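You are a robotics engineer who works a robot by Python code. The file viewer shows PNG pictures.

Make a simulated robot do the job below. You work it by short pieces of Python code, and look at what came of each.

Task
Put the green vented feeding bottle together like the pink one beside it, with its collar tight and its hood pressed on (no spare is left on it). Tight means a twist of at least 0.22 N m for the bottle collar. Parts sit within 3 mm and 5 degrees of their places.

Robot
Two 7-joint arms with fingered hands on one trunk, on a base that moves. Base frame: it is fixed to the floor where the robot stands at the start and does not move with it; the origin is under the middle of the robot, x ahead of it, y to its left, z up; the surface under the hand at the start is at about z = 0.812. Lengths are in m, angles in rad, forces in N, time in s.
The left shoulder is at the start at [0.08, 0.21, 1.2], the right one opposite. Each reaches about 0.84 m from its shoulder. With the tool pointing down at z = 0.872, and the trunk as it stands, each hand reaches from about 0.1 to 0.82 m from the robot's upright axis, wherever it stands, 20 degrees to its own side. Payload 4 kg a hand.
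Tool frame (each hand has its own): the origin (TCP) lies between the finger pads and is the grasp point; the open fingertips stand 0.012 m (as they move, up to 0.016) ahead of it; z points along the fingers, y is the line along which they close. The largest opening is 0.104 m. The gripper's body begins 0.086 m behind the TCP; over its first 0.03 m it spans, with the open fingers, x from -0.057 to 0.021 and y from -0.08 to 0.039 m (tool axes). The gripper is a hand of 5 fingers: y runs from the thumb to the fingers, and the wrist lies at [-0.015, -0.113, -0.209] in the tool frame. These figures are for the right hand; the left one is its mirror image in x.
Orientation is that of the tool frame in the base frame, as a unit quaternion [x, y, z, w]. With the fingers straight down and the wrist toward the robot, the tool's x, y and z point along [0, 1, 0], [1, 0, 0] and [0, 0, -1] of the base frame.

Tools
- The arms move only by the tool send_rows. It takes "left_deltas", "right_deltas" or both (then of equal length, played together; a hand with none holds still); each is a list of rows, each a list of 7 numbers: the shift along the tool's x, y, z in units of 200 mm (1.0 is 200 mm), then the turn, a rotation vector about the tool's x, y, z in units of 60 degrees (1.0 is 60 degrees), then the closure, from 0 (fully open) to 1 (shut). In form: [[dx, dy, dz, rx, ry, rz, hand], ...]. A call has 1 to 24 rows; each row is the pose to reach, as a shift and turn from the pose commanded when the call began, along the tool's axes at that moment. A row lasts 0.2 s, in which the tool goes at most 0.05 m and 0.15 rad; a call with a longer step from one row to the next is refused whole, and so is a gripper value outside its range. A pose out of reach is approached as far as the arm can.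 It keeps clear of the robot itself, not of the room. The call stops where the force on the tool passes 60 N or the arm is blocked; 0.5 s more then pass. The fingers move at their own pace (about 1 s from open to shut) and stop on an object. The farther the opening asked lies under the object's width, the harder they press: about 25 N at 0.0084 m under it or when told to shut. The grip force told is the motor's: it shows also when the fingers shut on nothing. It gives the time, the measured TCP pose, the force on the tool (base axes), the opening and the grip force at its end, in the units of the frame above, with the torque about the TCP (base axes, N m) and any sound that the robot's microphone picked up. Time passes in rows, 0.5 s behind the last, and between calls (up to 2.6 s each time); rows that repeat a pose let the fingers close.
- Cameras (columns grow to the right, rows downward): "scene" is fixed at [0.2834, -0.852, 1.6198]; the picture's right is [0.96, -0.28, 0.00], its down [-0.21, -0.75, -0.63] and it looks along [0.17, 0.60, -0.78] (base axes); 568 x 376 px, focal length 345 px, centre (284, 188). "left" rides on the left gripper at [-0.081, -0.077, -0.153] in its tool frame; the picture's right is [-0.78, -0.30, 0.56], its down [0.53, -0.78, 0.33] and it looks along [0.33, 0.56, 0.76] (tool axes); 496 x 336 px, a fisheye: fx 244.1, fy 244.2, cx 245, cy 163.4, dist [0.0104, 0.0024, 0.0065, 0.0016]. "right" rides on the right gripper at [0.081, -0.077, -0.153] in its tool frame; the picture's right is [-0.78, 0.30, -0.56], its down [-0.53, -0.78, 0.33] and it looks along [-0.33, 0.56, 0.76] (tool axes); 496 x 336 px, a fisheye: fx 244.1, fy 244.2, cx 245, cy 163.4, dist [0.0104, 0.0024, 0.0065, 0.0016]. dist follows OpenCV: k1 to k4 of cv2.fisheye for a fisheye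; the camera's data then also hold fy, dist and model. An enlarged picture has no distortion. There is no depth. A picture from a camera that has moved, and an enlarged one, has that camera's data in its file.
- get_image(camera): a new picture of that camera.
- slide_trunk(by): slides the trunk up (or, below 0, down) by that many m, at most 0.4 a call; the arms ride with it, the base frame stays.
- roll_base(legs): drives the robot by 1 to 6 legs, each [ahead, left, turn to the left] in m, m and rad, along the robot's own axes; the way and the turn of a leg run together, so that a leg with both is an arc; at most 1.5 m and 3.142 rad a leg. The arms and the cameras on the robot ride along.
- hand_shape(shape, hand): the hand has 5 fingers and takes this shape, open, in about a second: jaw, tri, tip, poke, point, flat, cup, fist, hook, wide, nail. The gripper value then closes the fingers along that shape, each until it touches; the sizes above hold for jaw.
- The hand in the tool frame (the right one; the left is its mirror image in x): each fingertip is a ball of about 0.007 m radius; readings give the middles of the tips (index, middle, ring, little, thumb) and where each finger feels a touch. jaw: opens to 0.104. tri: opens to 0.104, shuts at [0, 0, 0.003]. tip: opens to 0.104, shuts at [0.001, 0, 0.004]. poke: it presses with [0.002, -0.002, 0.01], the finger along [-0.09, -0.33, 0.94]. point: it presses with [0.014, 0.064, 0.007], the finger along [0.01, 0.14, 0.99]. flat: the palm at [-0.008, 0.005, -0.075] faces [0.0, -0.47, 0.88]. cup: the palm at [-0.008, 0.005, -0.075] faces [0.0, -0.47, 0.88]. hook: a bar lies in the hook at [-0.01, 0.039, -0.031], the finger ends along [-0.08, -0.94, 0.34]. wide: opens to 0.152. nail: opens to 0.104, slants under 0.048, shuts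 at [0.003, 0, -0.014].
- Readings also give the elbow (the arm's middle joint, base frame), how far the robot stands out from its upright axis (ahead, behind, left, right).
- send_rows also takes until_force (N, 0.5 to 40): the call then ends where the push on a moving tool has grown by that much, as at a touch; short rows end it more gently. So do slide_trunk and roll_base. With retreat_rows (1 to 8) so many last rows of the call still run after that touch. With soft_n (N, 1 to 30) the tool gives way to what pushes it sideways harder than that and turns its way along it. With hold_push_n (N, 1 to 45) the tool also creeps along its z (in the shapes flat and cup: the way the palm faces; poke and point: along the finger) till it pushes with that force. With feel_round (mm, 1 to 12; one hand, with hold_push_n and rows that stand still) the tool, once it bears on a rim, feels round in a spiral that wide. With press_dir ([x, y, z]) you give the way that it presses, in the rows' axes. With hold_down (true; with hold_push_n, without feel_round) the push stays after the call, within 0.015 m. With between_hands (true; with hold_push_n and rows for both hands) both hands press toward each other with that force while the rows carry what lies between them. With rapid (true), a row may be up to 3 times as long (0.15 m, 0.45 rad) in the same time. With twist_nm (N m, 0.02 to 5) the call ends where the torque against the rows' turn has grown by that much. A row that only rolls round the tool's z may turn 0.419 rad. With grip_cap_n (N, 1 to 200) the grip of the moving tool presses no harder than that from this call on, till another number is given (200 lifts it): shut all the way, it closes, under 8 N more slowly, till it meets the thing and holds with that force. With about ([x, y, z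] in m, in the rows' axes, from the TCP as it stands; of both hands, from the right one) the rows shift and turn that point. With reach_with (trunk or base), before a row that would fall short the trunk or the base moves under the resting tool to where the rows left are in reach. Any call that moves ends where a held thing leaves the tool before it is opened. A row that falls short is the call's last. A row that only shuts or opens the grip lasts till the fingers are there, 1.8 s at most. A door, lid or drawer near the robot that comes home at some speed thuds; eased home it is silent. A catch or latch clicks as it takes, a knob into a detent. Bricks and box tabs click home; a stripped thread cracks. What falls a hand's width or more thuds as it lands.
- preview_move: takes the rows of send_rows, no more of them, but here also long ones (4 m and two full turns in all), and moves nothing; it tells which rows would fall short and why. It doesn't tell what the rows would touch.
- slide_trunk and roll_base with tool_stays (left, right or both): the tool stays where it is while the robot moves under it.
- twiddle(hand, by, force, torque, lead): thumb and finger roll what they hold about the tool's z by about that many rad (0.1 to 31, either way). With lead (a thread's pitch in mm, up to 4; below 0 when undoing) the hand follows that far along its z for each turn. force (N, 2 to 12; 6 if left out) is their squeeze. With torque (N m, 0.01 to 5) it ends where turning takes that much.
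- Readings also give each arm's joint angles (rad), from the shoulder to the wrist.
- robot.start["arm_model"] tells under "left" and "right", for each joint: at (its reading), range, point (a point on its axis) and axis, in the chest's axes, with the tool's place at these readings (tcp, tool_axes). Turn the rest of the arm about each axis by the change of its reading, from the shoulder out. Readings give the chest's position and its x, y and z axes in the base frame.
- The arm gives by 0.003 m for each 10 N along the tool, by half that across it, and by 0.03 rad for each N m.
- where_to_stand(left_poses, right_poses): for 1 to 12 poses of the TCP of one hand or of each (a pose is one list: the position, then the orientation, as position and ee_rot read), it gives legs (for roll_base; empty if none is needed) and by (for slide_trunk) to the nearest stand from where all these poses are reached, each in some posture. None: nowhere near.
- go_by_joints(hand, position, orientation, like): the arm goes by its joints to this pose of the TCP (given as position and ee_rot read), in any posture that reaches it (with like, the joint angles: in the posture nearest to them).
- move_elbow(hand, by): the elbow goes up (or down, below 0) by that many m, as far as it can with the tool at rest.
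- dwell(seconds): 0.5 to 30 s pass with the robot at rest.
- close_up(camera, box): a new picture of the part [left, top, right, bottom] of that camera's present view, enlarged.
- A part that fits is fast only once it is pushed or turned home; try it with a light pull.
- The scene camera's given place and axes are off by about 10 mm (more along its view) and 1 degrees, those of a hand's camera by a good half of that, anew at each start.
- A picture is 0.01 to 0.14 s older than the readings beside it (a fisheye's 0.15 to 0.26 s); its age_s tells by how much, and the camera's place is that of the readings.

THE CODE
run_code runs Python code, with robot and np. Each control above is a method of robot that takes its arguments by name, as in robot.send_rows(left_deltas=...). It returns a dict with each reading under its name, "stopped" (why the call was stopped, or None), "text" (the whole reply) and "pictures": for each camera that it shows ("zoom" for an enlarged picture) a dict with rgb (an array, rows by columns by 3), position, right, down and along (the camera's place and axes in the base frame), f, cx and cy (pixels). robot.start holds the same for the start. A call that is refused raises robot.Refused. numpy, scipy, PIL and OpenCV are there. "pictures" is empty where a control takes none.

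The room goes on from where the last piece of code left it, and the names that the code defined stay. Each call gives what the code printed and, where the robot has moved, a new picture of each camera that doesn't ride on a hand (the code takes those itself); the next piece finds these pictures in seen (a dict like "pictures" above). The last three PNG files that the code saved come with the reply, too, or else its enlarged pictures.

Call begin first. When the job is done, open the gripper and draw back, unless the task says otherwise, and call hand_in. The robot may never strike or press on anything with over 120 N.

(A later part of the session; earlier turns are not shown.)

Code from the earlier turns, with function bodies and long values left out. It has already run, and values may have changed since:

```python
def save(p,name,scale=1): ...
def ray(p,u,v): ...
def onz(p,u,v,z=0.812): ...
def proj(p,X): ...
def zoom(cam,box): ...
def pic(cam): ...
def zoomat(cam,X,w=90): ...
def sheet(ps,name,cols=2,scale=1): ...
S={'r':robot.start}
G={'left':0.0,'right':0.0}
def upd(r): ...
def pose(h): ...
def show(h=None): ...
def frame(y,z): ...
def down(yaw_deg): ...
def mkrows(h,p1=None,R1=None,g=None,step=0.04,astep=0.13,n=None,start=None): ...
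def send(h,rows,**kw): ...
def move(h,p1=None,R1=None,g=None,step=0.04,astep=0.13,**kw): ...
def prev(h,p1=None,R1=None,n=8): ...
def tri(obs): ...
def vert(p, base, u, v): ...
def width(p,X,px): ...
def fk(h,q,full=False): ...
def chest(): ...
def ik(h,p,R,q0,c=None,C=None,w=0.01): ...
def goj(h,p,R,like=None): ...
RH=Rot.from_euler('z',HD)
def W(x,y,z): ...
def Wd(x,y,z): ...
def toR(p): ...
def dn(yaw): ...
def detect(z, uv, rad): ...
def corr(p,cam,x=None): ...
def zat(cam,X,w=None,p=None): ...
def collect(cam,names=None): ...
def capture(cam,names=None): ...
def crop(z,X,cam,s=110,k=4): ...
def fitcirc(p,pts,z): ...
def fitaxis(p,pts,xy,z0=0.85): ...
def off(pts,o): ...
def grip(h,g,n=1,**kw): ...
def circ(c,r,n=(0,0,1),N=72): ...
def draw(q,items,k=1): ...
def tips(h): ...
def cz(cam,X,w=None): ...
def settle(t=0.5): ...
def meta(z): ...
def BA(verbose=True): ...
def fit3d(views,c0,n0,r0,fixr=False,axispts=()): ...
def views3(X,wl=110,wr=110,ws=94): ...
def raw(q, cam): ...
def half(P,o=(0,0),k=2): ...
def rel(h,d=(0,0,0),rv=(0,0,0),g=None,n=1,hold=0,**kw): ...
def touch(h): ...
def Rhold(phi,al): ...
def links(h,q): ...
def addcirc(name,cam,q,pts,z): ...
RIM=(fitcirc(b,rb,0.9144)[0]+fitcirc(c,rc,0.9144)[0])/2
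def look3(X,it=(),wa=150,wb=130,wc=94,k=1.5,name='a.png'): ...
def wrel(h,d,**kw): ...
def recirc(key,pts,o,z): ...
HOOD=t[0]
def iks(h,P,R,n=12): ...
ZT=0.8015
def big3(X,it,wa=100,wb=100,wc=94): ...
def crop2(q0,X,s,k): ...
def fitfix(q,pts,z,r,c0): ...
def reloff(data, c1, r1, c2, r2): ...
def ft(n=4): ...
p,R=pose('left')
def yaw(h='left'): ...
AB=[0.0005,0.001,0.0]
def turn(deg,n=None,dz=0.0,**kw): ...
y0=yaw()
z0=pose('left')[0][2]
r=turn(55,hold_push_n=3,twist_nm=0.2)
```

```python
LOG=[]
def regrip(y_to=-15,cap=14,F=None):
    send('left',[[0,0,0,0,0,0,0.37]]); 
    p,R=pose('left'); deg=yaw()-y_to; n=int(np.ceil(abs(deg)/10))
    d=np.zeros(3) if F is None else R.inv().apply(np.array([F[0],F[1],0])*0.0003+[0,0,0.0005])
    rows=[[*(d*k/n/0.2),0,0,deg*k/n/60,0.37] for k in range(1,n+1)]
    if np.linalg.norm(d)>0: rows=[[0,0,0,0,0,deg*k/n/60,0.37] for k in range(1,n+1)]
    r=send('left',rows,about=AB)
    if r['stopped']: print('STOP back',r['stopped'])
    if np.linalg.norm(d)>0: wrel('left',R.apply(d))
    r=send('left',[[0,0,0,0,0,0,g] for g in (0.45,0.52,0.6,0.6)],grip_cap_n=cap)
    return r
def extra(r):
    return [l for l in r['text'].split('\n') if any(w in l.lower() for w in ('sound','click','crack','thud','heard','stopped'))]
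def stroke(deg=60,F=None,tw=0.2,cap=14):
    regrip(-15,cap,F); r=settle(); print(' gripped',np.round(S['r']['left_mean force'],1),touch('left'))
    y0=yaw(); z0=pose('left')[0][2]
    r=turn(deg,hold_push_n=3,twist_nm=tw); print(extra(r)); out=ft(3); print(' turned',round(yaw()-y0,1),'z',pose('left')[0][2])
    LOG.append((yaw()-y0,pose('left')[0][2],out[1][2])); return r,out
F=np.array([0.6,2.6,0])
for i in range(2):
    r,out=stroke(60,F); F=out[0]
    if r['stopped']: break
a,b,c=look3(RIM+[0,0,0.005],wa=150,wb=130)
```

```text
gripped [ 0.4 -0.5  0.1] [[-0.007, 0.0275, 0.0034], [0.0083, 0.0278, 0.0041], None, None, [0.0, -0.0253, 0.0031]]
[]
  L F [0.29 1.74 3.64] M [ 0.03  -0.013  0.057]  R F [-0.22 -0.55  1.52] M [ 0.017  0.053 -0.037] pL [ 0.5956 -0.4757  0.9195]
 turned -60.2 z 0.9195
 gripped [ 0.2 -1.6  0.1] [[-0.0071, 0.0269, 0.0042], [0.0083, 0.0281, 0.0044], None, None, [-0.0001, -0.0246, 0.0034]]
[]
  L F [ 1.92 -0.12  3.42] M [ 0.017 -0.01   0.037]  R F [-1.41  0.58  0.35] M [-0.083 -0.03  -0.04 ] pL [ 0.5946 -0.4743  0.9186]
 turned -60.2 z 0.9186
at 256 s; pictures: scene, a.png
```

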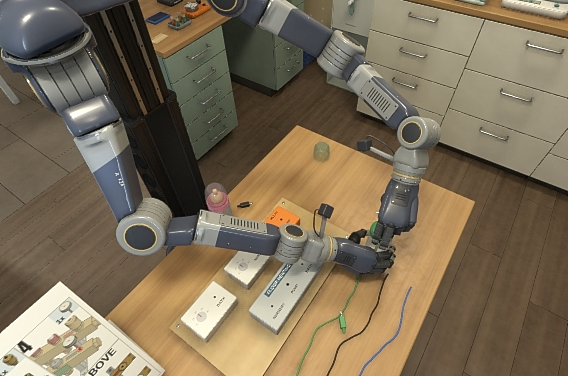

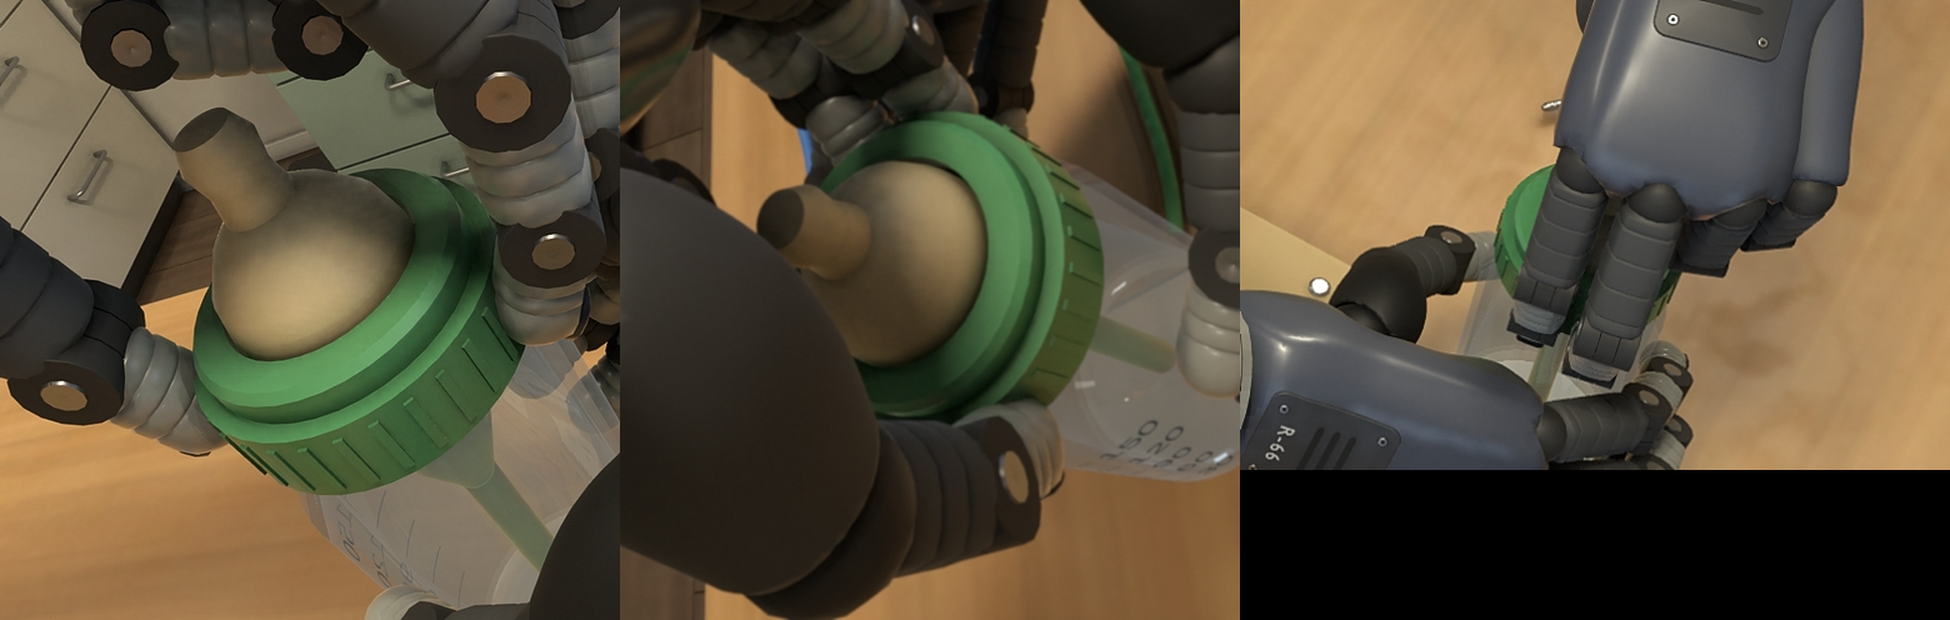

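```python
for i in range(3):
    r,out=stroke(60,F*0.6,tw=0.15); F=out[0]
    if r['stopped'] or out[1][2]>0.11: print(r['stopped']); break
a,b,c=look3(RIM+[0,0,0.005],wa=150,wb=130)
```

```text
gripped [ 0.2 -1.4 -0.1] [[-0.0069, 0.0287, 0.0037], [0.0078, 0.0283, 0.0045], None, None, [0.0012, -0.0249, 0.0036]]
[]
  L F [1.07 0.26 3.18] M [ 0.003 -0.007  0.023]  R F [-0.65  0.33  0.5 ] M [-0.047  0.    -0.06 ] pL [ 0.5964 -0.4744  0.9169]
 turned -59.8 z 0.9169
 gripped [ 0.3 -1.2  0.3] [[-0.007, 0.0284, 0.0036], [0.0082, 0.0285, 0.0039], None, None, [0.0006, -0.0237, 0.0035]]
[]
  L F [ 0.41 -0.03  3.58] M [ 0.01  -0.023  0.027]  R F [-0.26  0.57 -0.03] M [-0.1    0.    -0.043] pL [ 0.596  -0.4735  0.915 ]
 turned -60.0 z 0.915
 gripped [ 0.4 -1.3  0.2] [[-0.007, 0.0285, 0.0034], [0.008, 0.0271, 0.004], None, None, [-0.0008, -0.0252, 0.0029]]
[]
  L F [ 0.89 -2.23  2.02] M [-0.083  0.047  0.027]  R F [-0.84  2.33  0.63] M [-0.073 -0.03  -0.023] pL [ 0.5969 -0.4739  0.9139]
 turned -60.0 z 0.9139
at 288 s; pictures: scene, a.png
```

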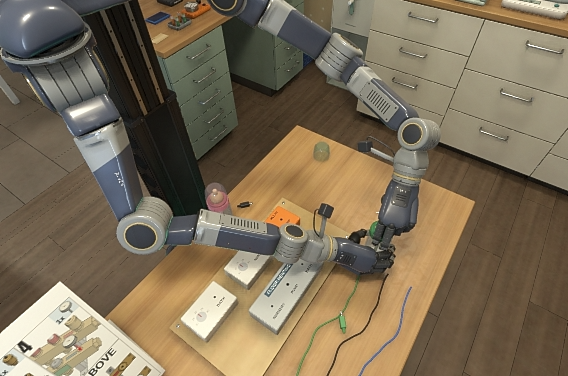

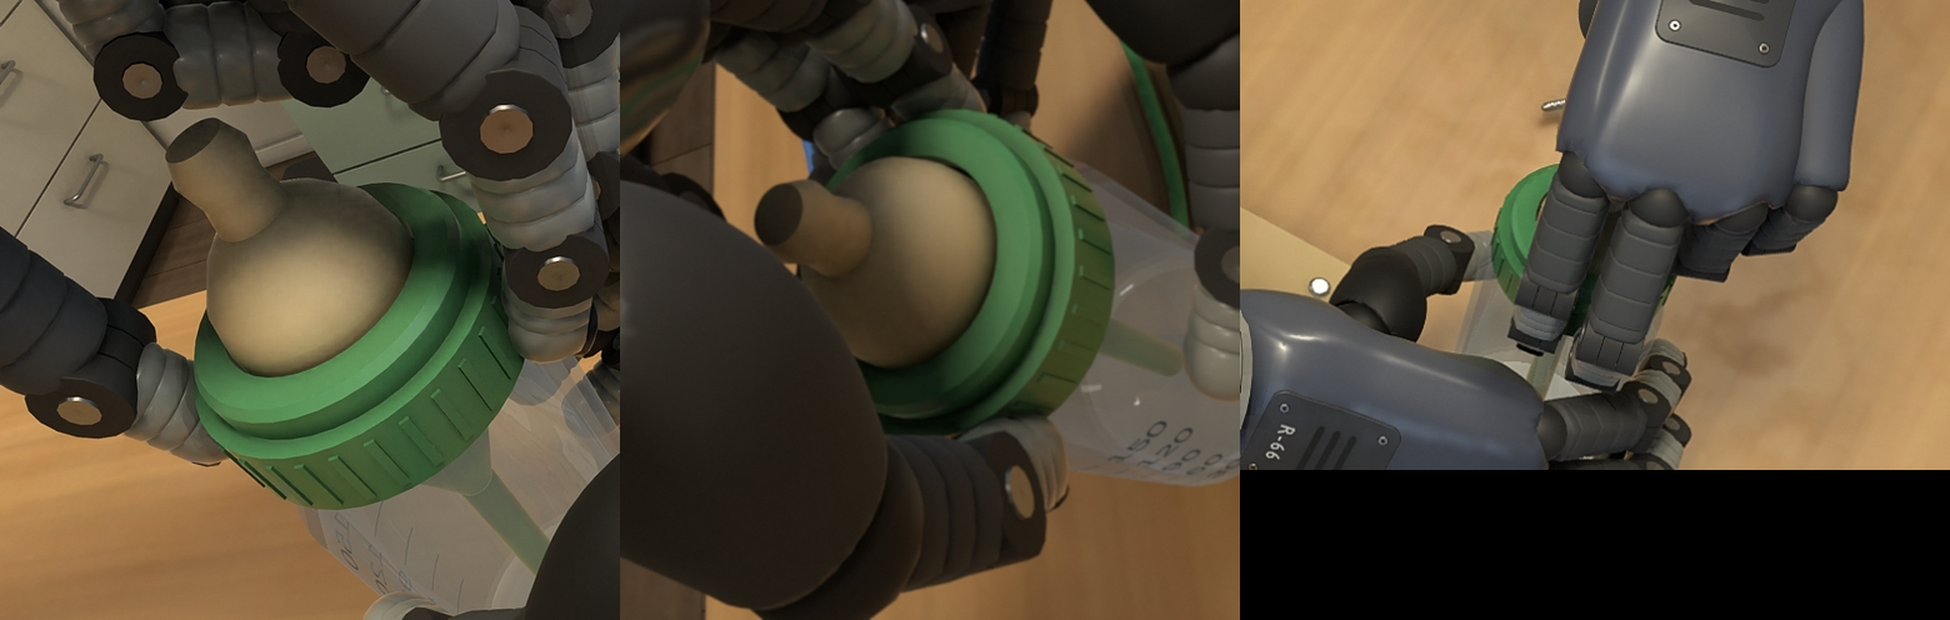

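```python
def unwind(y_to=-15):
    send('left',[[0,0,0,0,0,0,0.37]]); deg=yaw()-y_to; n=int(np.ceil(abs(deg)/10))
    r=send('left',[[0,0,0,0,0,deg*k/n/60,0.37] for k in range(1,n+1)],about=AB)
    if r['stopped']: print('STOP back',r['stopped'])
unwind(); settle(); show()
a,b,c=big3(RIM+[0,0,0.012],[],130,110)
```

```text
left p [ 0.5958 -0.473   0.9125] y [ 0.424 -0.906 -0.014] z [-0.003  0.014 -1.   ] F [0.7, -0.1, -0.3] M [-0.02, 0.0, -0.02] gap 0.0649 gf 0.0 q [0.417, 0.911, -1.333, 1.279, 0.52, -1.033, 0.616] elb [0.598, -0.0648, 1.111]
right p [ 0.5987 -0.4726  0.8682] y [ 0.473 -0.881 -0.   ] z [ 0.783  0.42  -0.458] F [-0.9, -0.6, 0.4] M [0.02, 0.03, 0.01] gap 0.0486 gf 14.9 q [0.318, 0.515, -1.133, 0.955, 1.628, -0.079, 0.105] elb [0.0951, -0.3874, 1.0352]
at 292 s; pictures: scene, a.png, b.png
```

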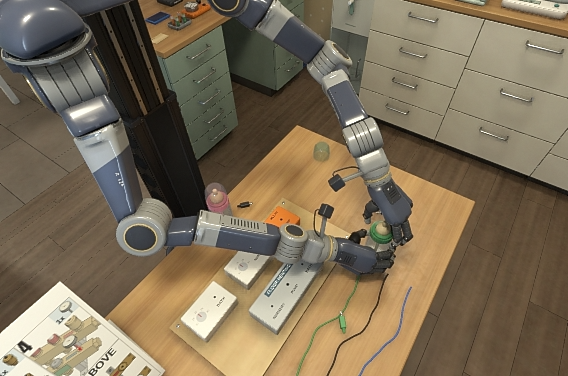

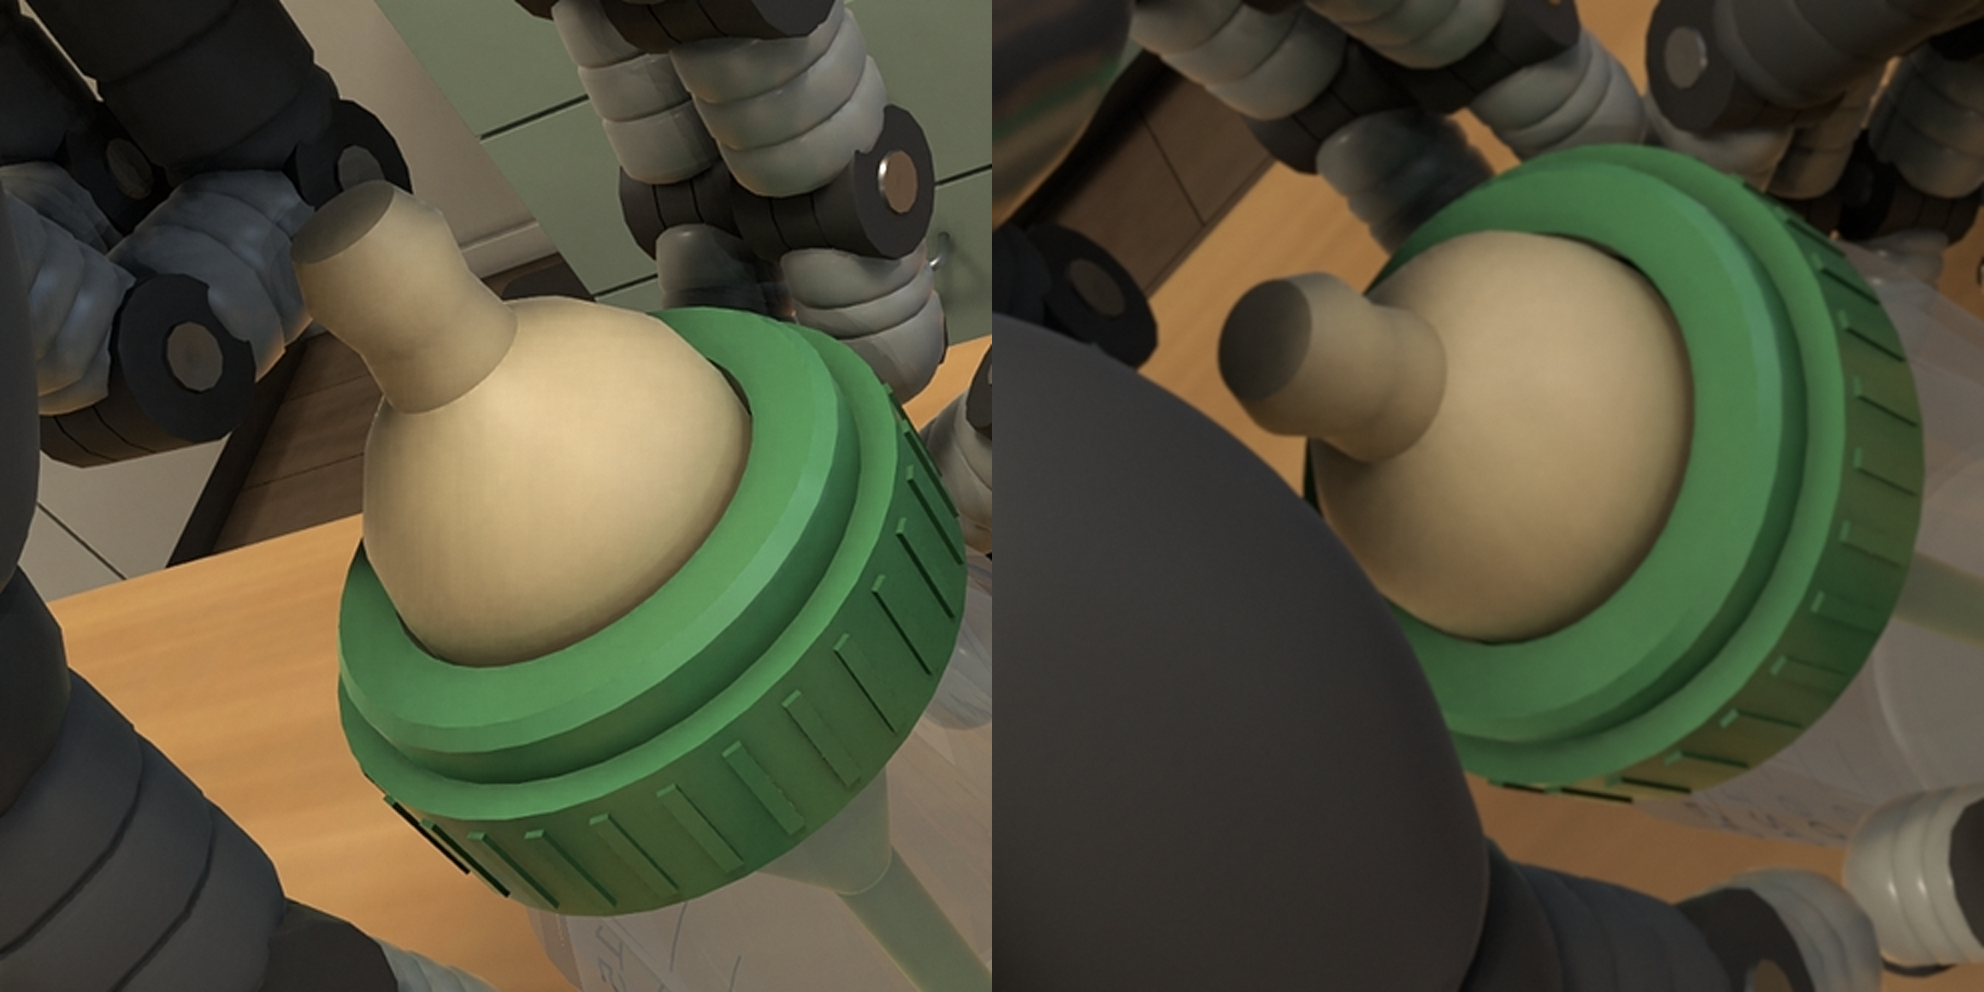

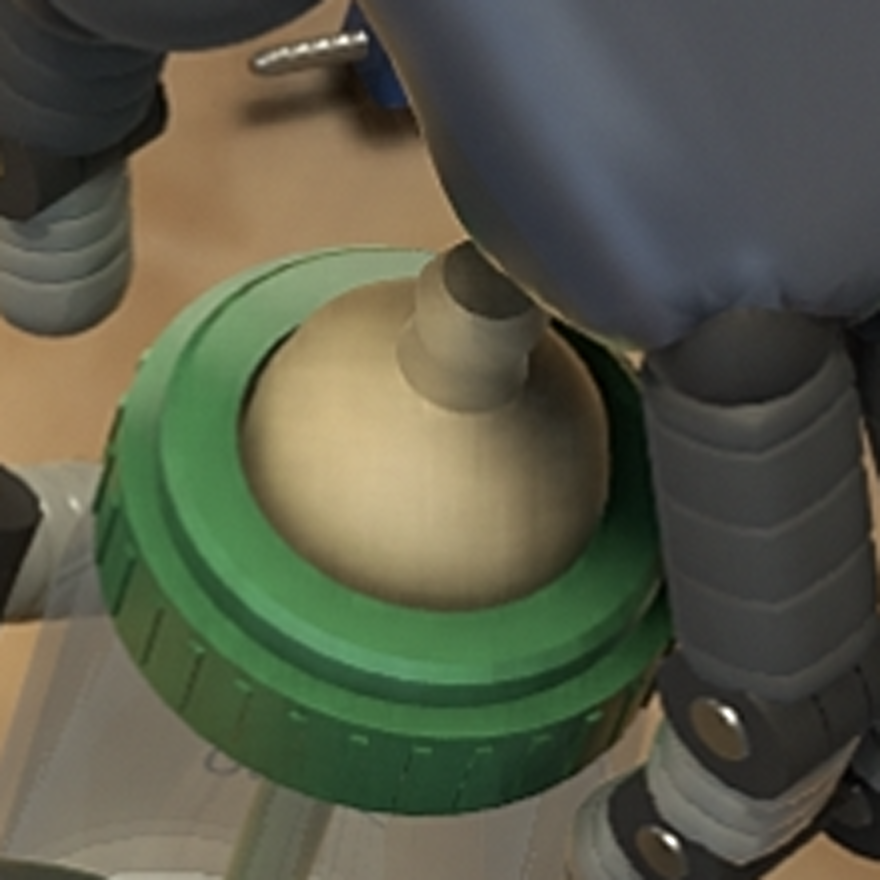

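```python
ha=half([(405,625),(430,655),(480,667),(550,655),(620,620),(690,555),(738,480),(753,420),(740,380),(712,358)])
hb_=half([(1570,234),(1640,265),(1682,330),(1695,410),(1685,490),(1650,565),(1590,620),(1500,645),(1420,625)],(992,0))
hc=[(300,322),(250,375),(238,440),(255,510),(310,570),(380,602),(455,611),(530,595),(585,550),(608,490)]
H0=np.array([0.596,-0.474,0.9265]); cs=[]
for q,h_ in ((a,ha),(b,hb_),(c,hc)):
    k,e=fitfix(q,h_,H0[2],0.0173,H0); cs.append((q,*proj(q,k)[0])); print(k,e)
Hc,e=tri(cs); print('hole',Hc,e)
Nt,e=tri([(a,344/2,223/2),(b,(1265-992)/2,340/2),(c,492,278)]); print('nip',Nt,e, 'diff',Nt-Hc)
print(fit3d([(a,ha),(b,hb_),(c,hc)],H0,[0,0,1],0.0174)[:3])
p,R=pose('left'); print(R.inv().apply(Hc-p))
```

```text
[ 0.5942 -0.4776  0.9265] 0.00022569958742551383
[ 0.5963 -0.4776  0.9265] 0.000581245735706469
[ 0.5953 -0.4763  0.9265] 0.0004648634598834918
hole [ 0.5949 -0.4773  0.9271] [0.001  0.0008 0.0006]
nip [ 0.5959 -0.4777  0.9579] [0.0012 0.001  0.0008] diff [ 0.0009 -0.0004  0.0308]
(array([ 0.5951, -0.4773,  0.9288]), array([-0.1512, -0.0073,  0.9885]), np.float64(0.017338122808813885))
[-0.0025  0.0033 -0.0147]
at 292 s; pictures: none, as the robot has not moved
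```

```python
wrel('left',[0,-0.003,0.006],n=2,hold=1)
def close(cap=14,g=0.6): return send('left',[[0,0,0,0,0,0,x] for x in (0.45,0.52,g,g)],grip_cap_n=cap)
def stroke2(deg=60,tw=0.15,cap=14,first=False,n=None):
    if not first: unwind()
    close(cap); r=settle(); print(' gripped',np.round(S['r']['left_mean force'],1),touch('left'))
    y0=yaw()
    r=turn(deg,n=n,dz=0.003*deg/360,twist_nm=tw); print(extra(r),r['stopped']); out=ft(3); print(' turned',round(yaw()-y0,1),'z',pose('left')[0][2])
    LOG.append((yaw()-y0,pose('left')[0][2],out[1][2])); return r,out
for i in range(3):
    r,out=stroke2(first=(i==0))
    if r['stopped'] or out[1][2]>0.11: break
a,b,c=look3(RIM+[0,0,0.005],wa=150,wb=130)
```

```text
gripped [-0.7  0.4 -0.2] [[-0.0073, 0.0284, 0.0036], [0.0086, 0.0266, 0.0038], None, None, [0.0006, -0.0251, 0.0033]]
[] None
  L F [ 0.28 -0.09  0.16] M [0.003 0.033 0.02 ]  R F [-0.19  0.32  1.84] M [-0.047  0.017 -0.037] pL [ 0.598  -0.4751  0.918 ]
 turned -60.1 z 0.918
 gripped [-0.1 -0.5 -0. ] [[-0.0072, 0.0257, 0.0041], [0.0083, 0.0268, 0.004], None, None, [0.0018, -0.0257, 0.0033]]
[] None
  L F [-0.19  0.5   2.15] M [-0.007 -0.003  0.033]  R F [0.41 0.32 0.13] M [-0.02  0.01 -0.02] pL [ 0.5974 -0.4768  0.9175]
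 turned -60.0 z 0.9175
 gripped [-0.4  0.2  0.4] [[-0.0071, 0.0274, 0.0042], [0.0082, 0.0267, 0.0043], None, None, [0.0002, -0.0259, 0.0036]]
[] None
  L F [-0.44 -1.05 -0.19] M [-0.033  0.023  0.027]  R F [0.54 1.23 1.08] M [-0.057  0.007 -0.027] pL [ 0.5976 -0.477   0.9168]
 turned -60.0 z 0.9168
at 319 s; pictures: scene, a.png
```

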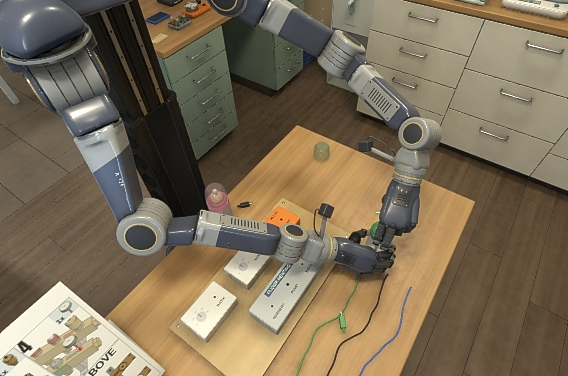

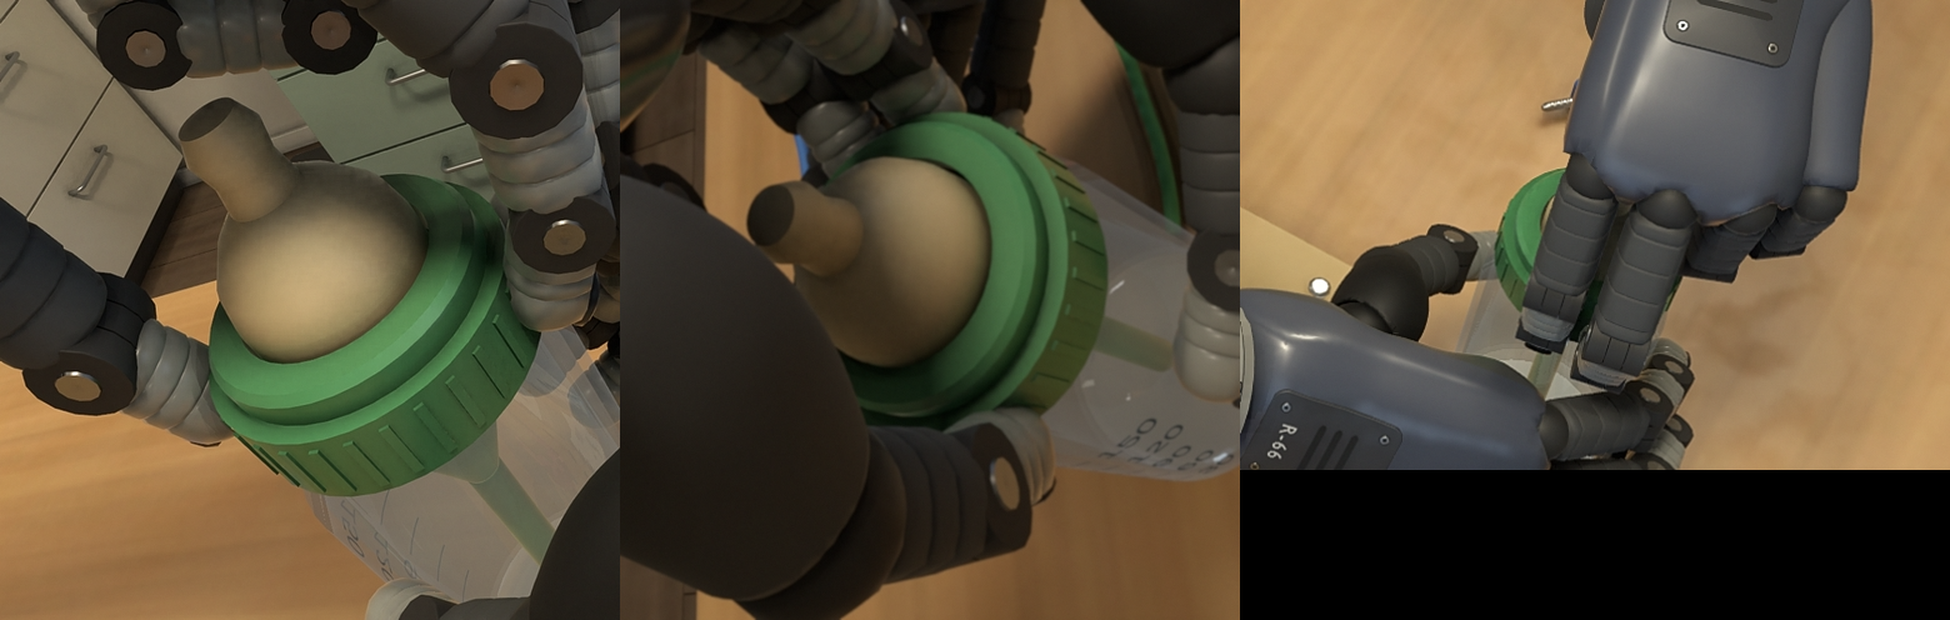

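```python
for i in range(3):
    r,out=stroke2(n=16)
    if r['stopped'] or out[1][2]>0.09: break
a,b,c=look3(RIM+[0,0,0.005],wa=150,wb=130)
```

```text
gripped [-0.1  0.3 -0. ] [[-0.0078, 0.027, 0.0039], [0.0076, 0.0257, 0.0038], None, None, [0.0001, -0.0262, 0.0031]]
[] None
  L F [-1.2  -0.79  0.15] M [-0.013  0.007  0.053]  R F [1.16 0.87 0.43] M [-0.043  0.003 -0.017] pL [ 0.598  -0.4765  0.9168]
 turned -60.2 z 0.9168
 gripped [-0.3  0.3 -0.4] [[-0.0072, 0.0274, 0.0037], [0.0084, 0.0275, 0.0032], None, None, [0.0011, -0.0255, 0.0024]]
[] None
  L F [-1.51 -1.99  0.26] M [-0.077  0.053  0.03 ]  R F [1.57 1.95 0.32] M [-0.007 -0.01  -0.017] pL [ 0.5966 -0.4762  0.9153]
 turned -60.2 z 0.9153
 gripped [-0.2  0.3  0.4] [[-0.0071, 0.027, 0.0034], [0.008, 0.0274, 0.0037], None, None, [0.0009, -0.0257, 0.0033]]
['stopped in row 16 (left hand): the torque grew by the amount asked; the commanded pose is now the measured one'] stopped in row 16 (left hand): the torque grew by the amount asked; the commanded pose is now the measured one
  L F [ 0.15 -1.74 -0.16] M [-0.033  0.003  0.143]  R F [-0.27  1.6   1.4 ] M [-0.06   0.013 -0.153] pL [ 0.5966 -0.476   0.9148]
 turned -58.7 z 0.9148
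at 353 s; pictures: scene, a.png
```

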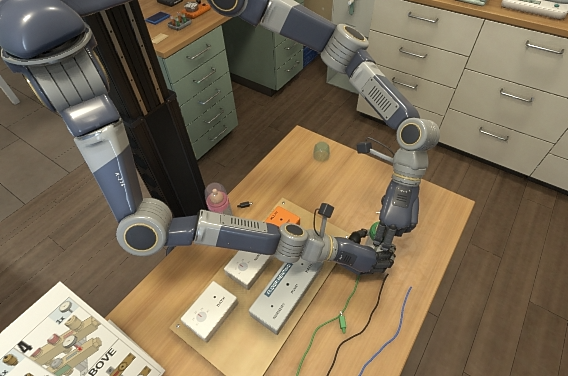

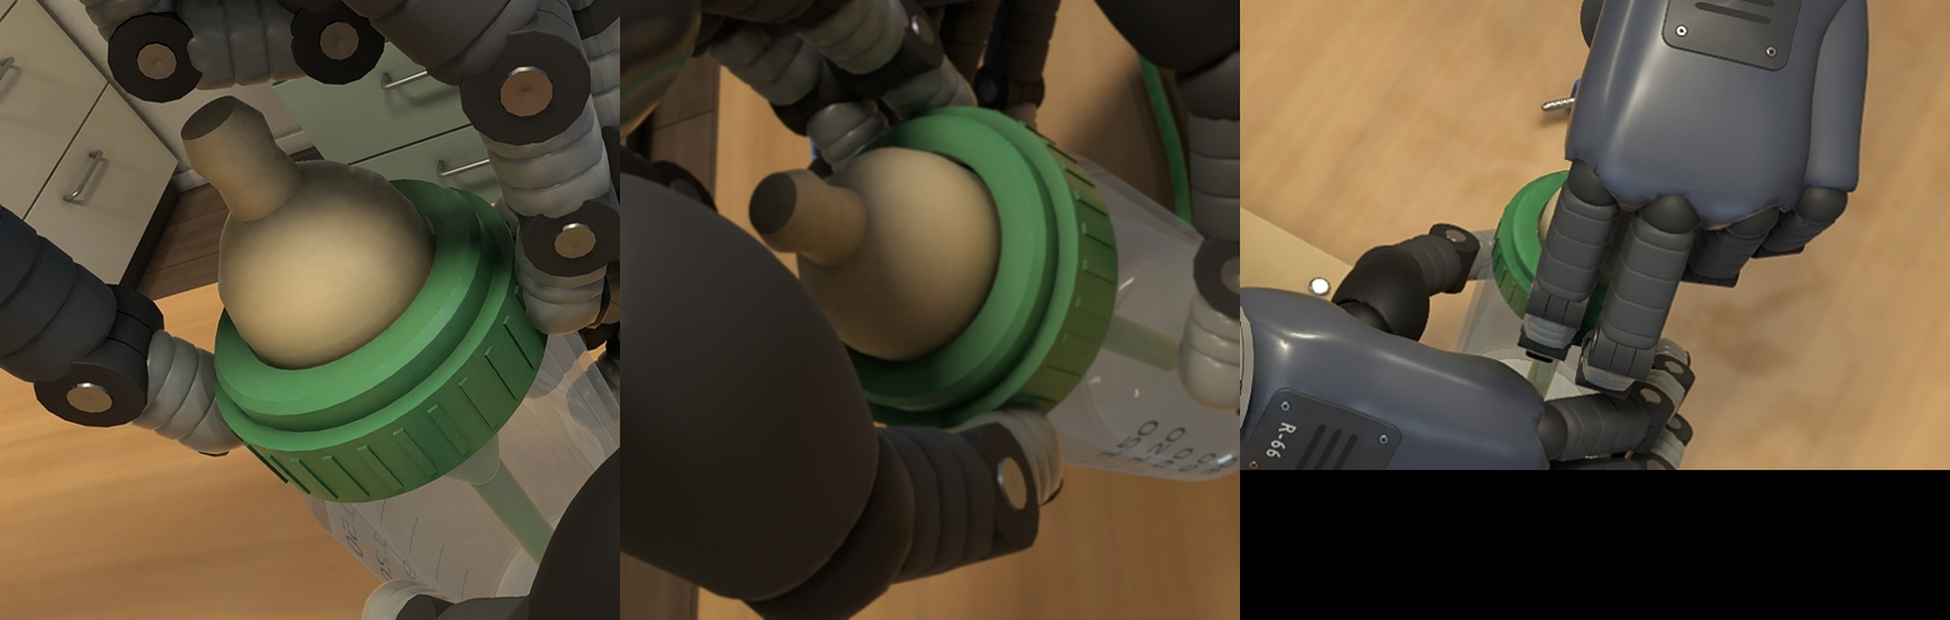

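```python
unwind(-25); wrel('left',[0,-0.0004,0.0003])
send('right',[[0,0,0,0,0,0,0.62]]*2,grip_cap_n=22)
close(22,0.68); show(); ft(3)
y0=yaw()
for i in range(10):
    r=turn(2.5,n=2,twist_nm=0.2); print(i,round(yaw()-y0,1),r['stopped'],extra(r)); F,M,Fr,Mr=ft(3)
    tq=(M[2]-Mr[2])/2
    if tq>0.25 or r['stopped']: break
a,b,c=look3(RIM+[0,0,0.005],wa=150,wb=130)
```

```text
left p [ 0.5961 -0.4756  0.9158] y [ 0.264 -0.965 -0.012] z [-0.002  0.012 -1.   ] F [0.0, 0.4, -0.4] M [0.05, 0.0, -0.01] gap 0.0442 gf 21.8 q [0.461, 1.101, -1.58, 1.246, 0.815, -0.845, 0.531] elb [0.6359, -0.0702, 1.1653]
right p [ 0.5999 -0.4734  0.8685] y [ 0.465 -0.885  0.002] z [ 0.788  0.413 -0.457] F [0.6, -2.0, -0.5] M [-0.01, 0.0, 0.01] gap 0.046 gf 18.8 q [0.323, 0.518, -1.148, 0.956, 1.618, -0.066, 0.127] elb [0.0932, -0.3869, 1.0354]
  L F [-0.01  1.58  0.  ] M [0.033 0.033 0.03 ]  R F [ 0.06 -1.44  1.24] M [-0.013 -0.003 -0.023] pL [ 0.5961 -0.4756  0.9158]
0 -2.7 None []
  L F [-0.34  2.62  1.64] M [ 0.04  -0.007  0.087]  R F [ 0.8  -1.73  2.33] M [ 0.027  0.03  -0.093] pL [ 0.5966 -0.4776  0.9163]
1 -4.8 None []
  L F [-0.01  0.91  1.95] M [-0.047  0.007  0.187]  R F [ 0.52 -0.61  3.09] M [-0.017  0.03  -0.16 ] pL [ 0.5971 -0.4773  0.9156]
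2 -7.4 None []
  L F [0.23 1.25 1.93] M [-0.033  0.003  0.22 ]  R F [ 0.22 -0.56  3.49] M [-0.037  0.013 -0.203] pL [ 0.5968 -0.4776  0.9156]
3 -9.4 None []
  L F [-0.01  0.54 -0.05] M [-0.03  -0.003  0.243]  R F [ 0.17 -0.26  3.61] M [-0.027  0.047 -0.233] pL [ 0.5971 -0.4774  0.9157]
4 -12.1 None []
  L F [0.44 0.9  0.01] M [ 0.003 -0.007  0.263]  R F [-0.24 -0.28  4.57] M [-0.017  0.037 -0.287] pL [ 0.5961 -0.4776  0.9156]
at 371 s; pictures: scene, a.png
```

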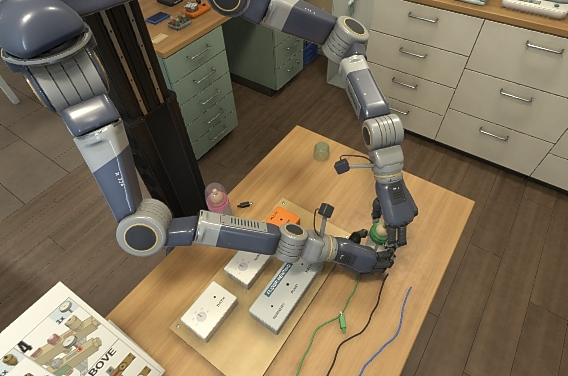

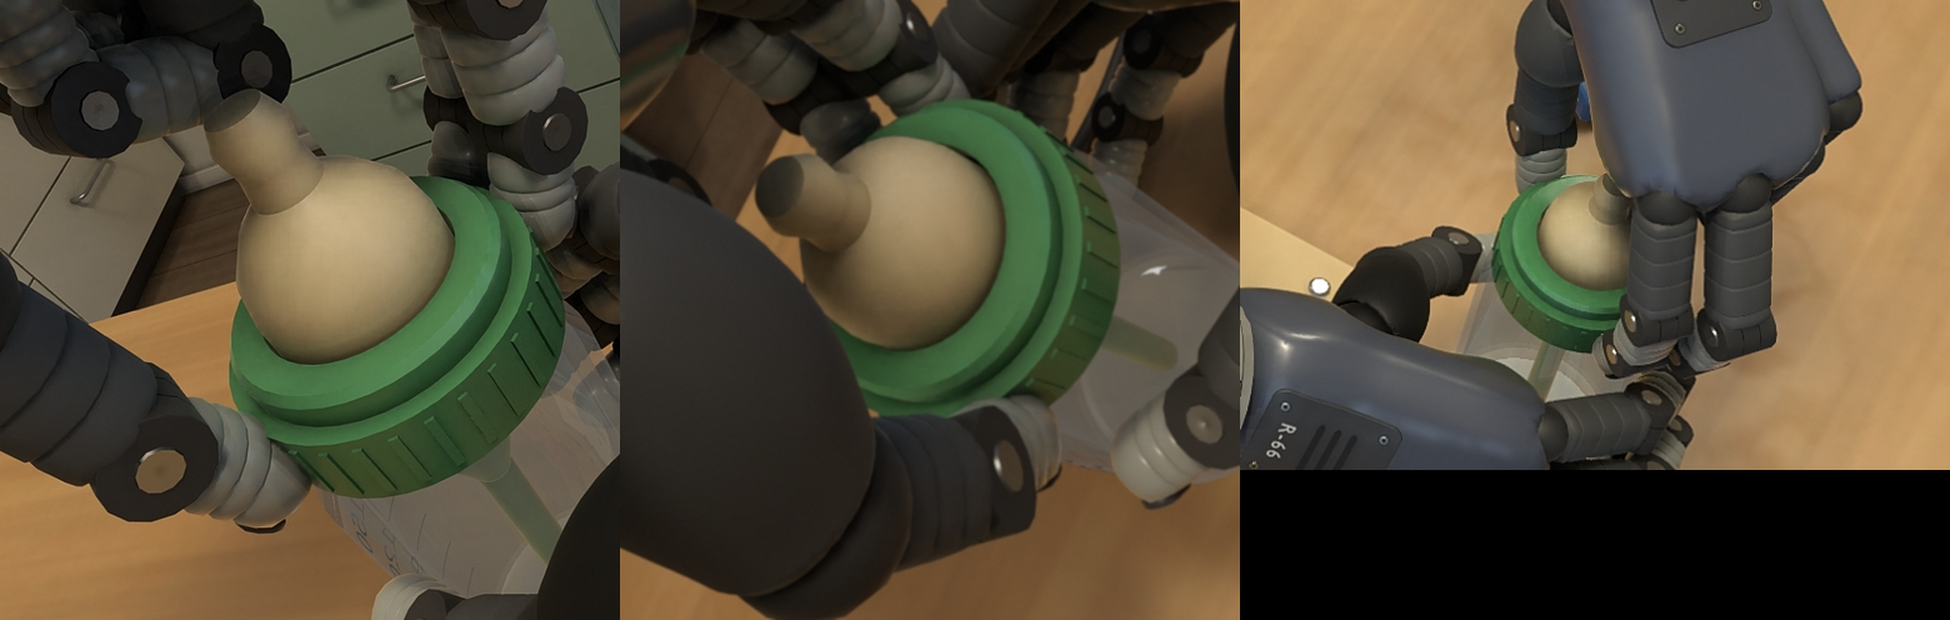

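```python
for i in range(4):
    r=turn(2.2,n=2,twist_nm=0.2); print(i,round(yaw()-y0,1),r['stopped'],extra(r)); F,M,Fr,Mr=ft(5)
    tq=(M[2]-Mr[2])/2
    if tq>0.31 or r['stopped']: break
print(touch('left'),touch('right')); print(r['text'][-600:])
a,b,c=look3(RIM+[0,0,0.005],wa=150,wb=130)
```

```text
0 -14.3 None []
  L F [-0.02  1.11  0.03] M [-0.002 -0.006  0.288]  R F [ 0.09 -0.54  4.39] M [-0.016  0.046 -0.276] pL [ 0.5964 -0.478   0.9156]
1 -16.4 None []
  L F [-0.4  -0.36  0.04] M [-0.068  0.01   0.342]  R F [0.93 0.24 4.09] M [-0.062  0.038 -0.32 ] pL [ 0.5988 -0.4774  0.9152]
[[-0.0081, 0.0279, 0.0044], [0.0063, 0.0268, 0.002], None, None, [-0.0005, -0.0255, 0.0027]] [[0.0061, 0.0268, 0.0031], [-0.011, 0.0287, 0.003], [-0.0254, 0.0281, 0.0008], None, [0.0003, -0.0271, -0.0009]]
, -0.0114], [0.0012, -0.03, 0.0033]]
right_touch: [[0.0055, 0.0266, 0.0033], [-0.011, 0.0291, 0.0032], [-0.0257, 0.0275, 0.0009], -, [-0.0003, -0.0275, -0.0014]]
right_joint angles: [0.318, 0.52, -1.155, 0.953, 1.611, -0.051, 0.143]
right_elbow: [0.0922, -0.3901, 1.0353]
left joints allow a turn about the tool's z of: [1.047, -2.269]
trunk travel left (down, up): [-0.675, 0.165]
robot x, y, heading: [0.1669, -0.0569, -0.871]
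stands out: [0.66, 0.27, 0.424, 0.349]
chest position: [0.1704, -0.0571, 1.3009]
chest axes: [[0.6431, -0.7658, -0.0028], [0.7658, 0.6431, -0.0003], [0.002, -0.0019, 1.0]]
at 378 s; pictures: scene, a.png
```

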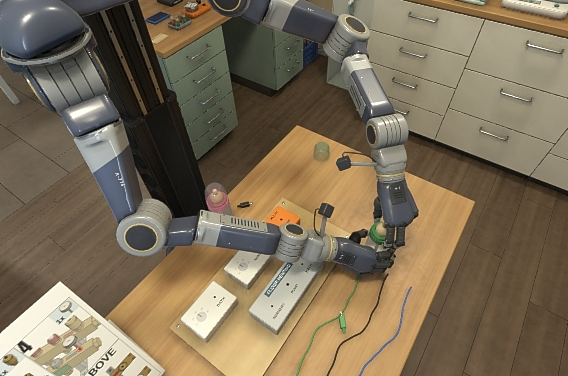

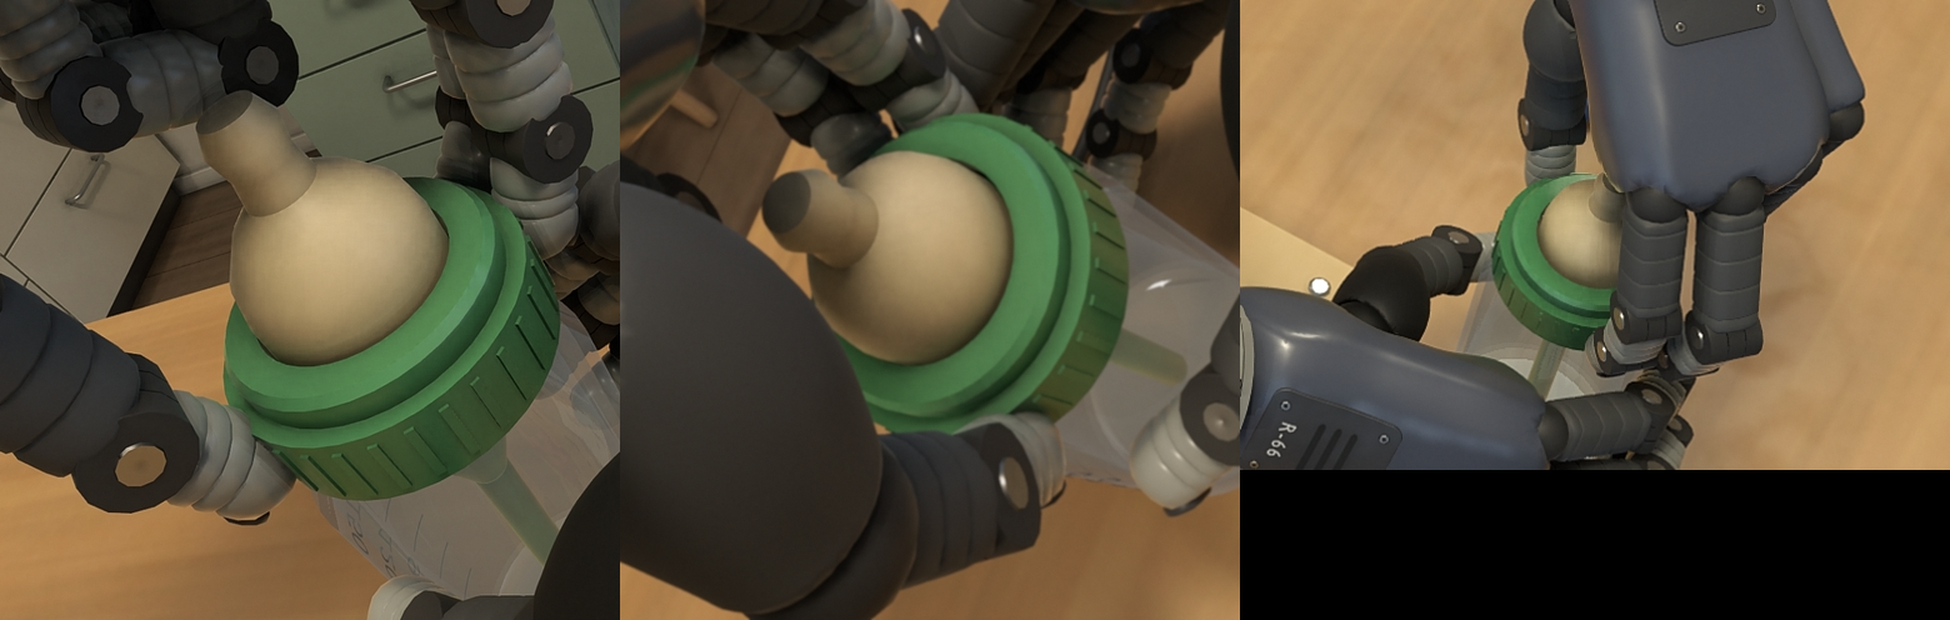

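```python
r=send('left',[[0,0,0,0,0,0,g] for g in (0.56,0.48,0.37)]); print(extra(r)); ft(2)
p,R=pose('left'); move('left',p+[0,0,0.075],step=0.015)
move('left',W(0.45,0.22,1.01),dn(-50),step=0.03)
HOOD[2]=ZT
for yw in (-30,-50,-70): print(yw,prev('left',HOOD+[0,0,0.02],dn(yw)).split('\n')[0])
settle(); a=cz('right',RIM+[0,0,0.012],130); c=crop2(cz('scene',RIM+[0,0,0.01]),RIM+[0,0,0.01],124,4); sheet([draw(a,[],2),c],'a.png')
```

```text
[]
  L F [-0.13  0.16  0.14] M [-0.005 -0.025  0.   ]  R F [0.06 0.53 1.48] M [-0.035  0.035  0.015] pL [ 0.5971 -0.4771  0.9161]
-30 every row is in reach
-50 every row is in reach
-70 every row is in reach
at 385 s; pictures: scene, a.png
```

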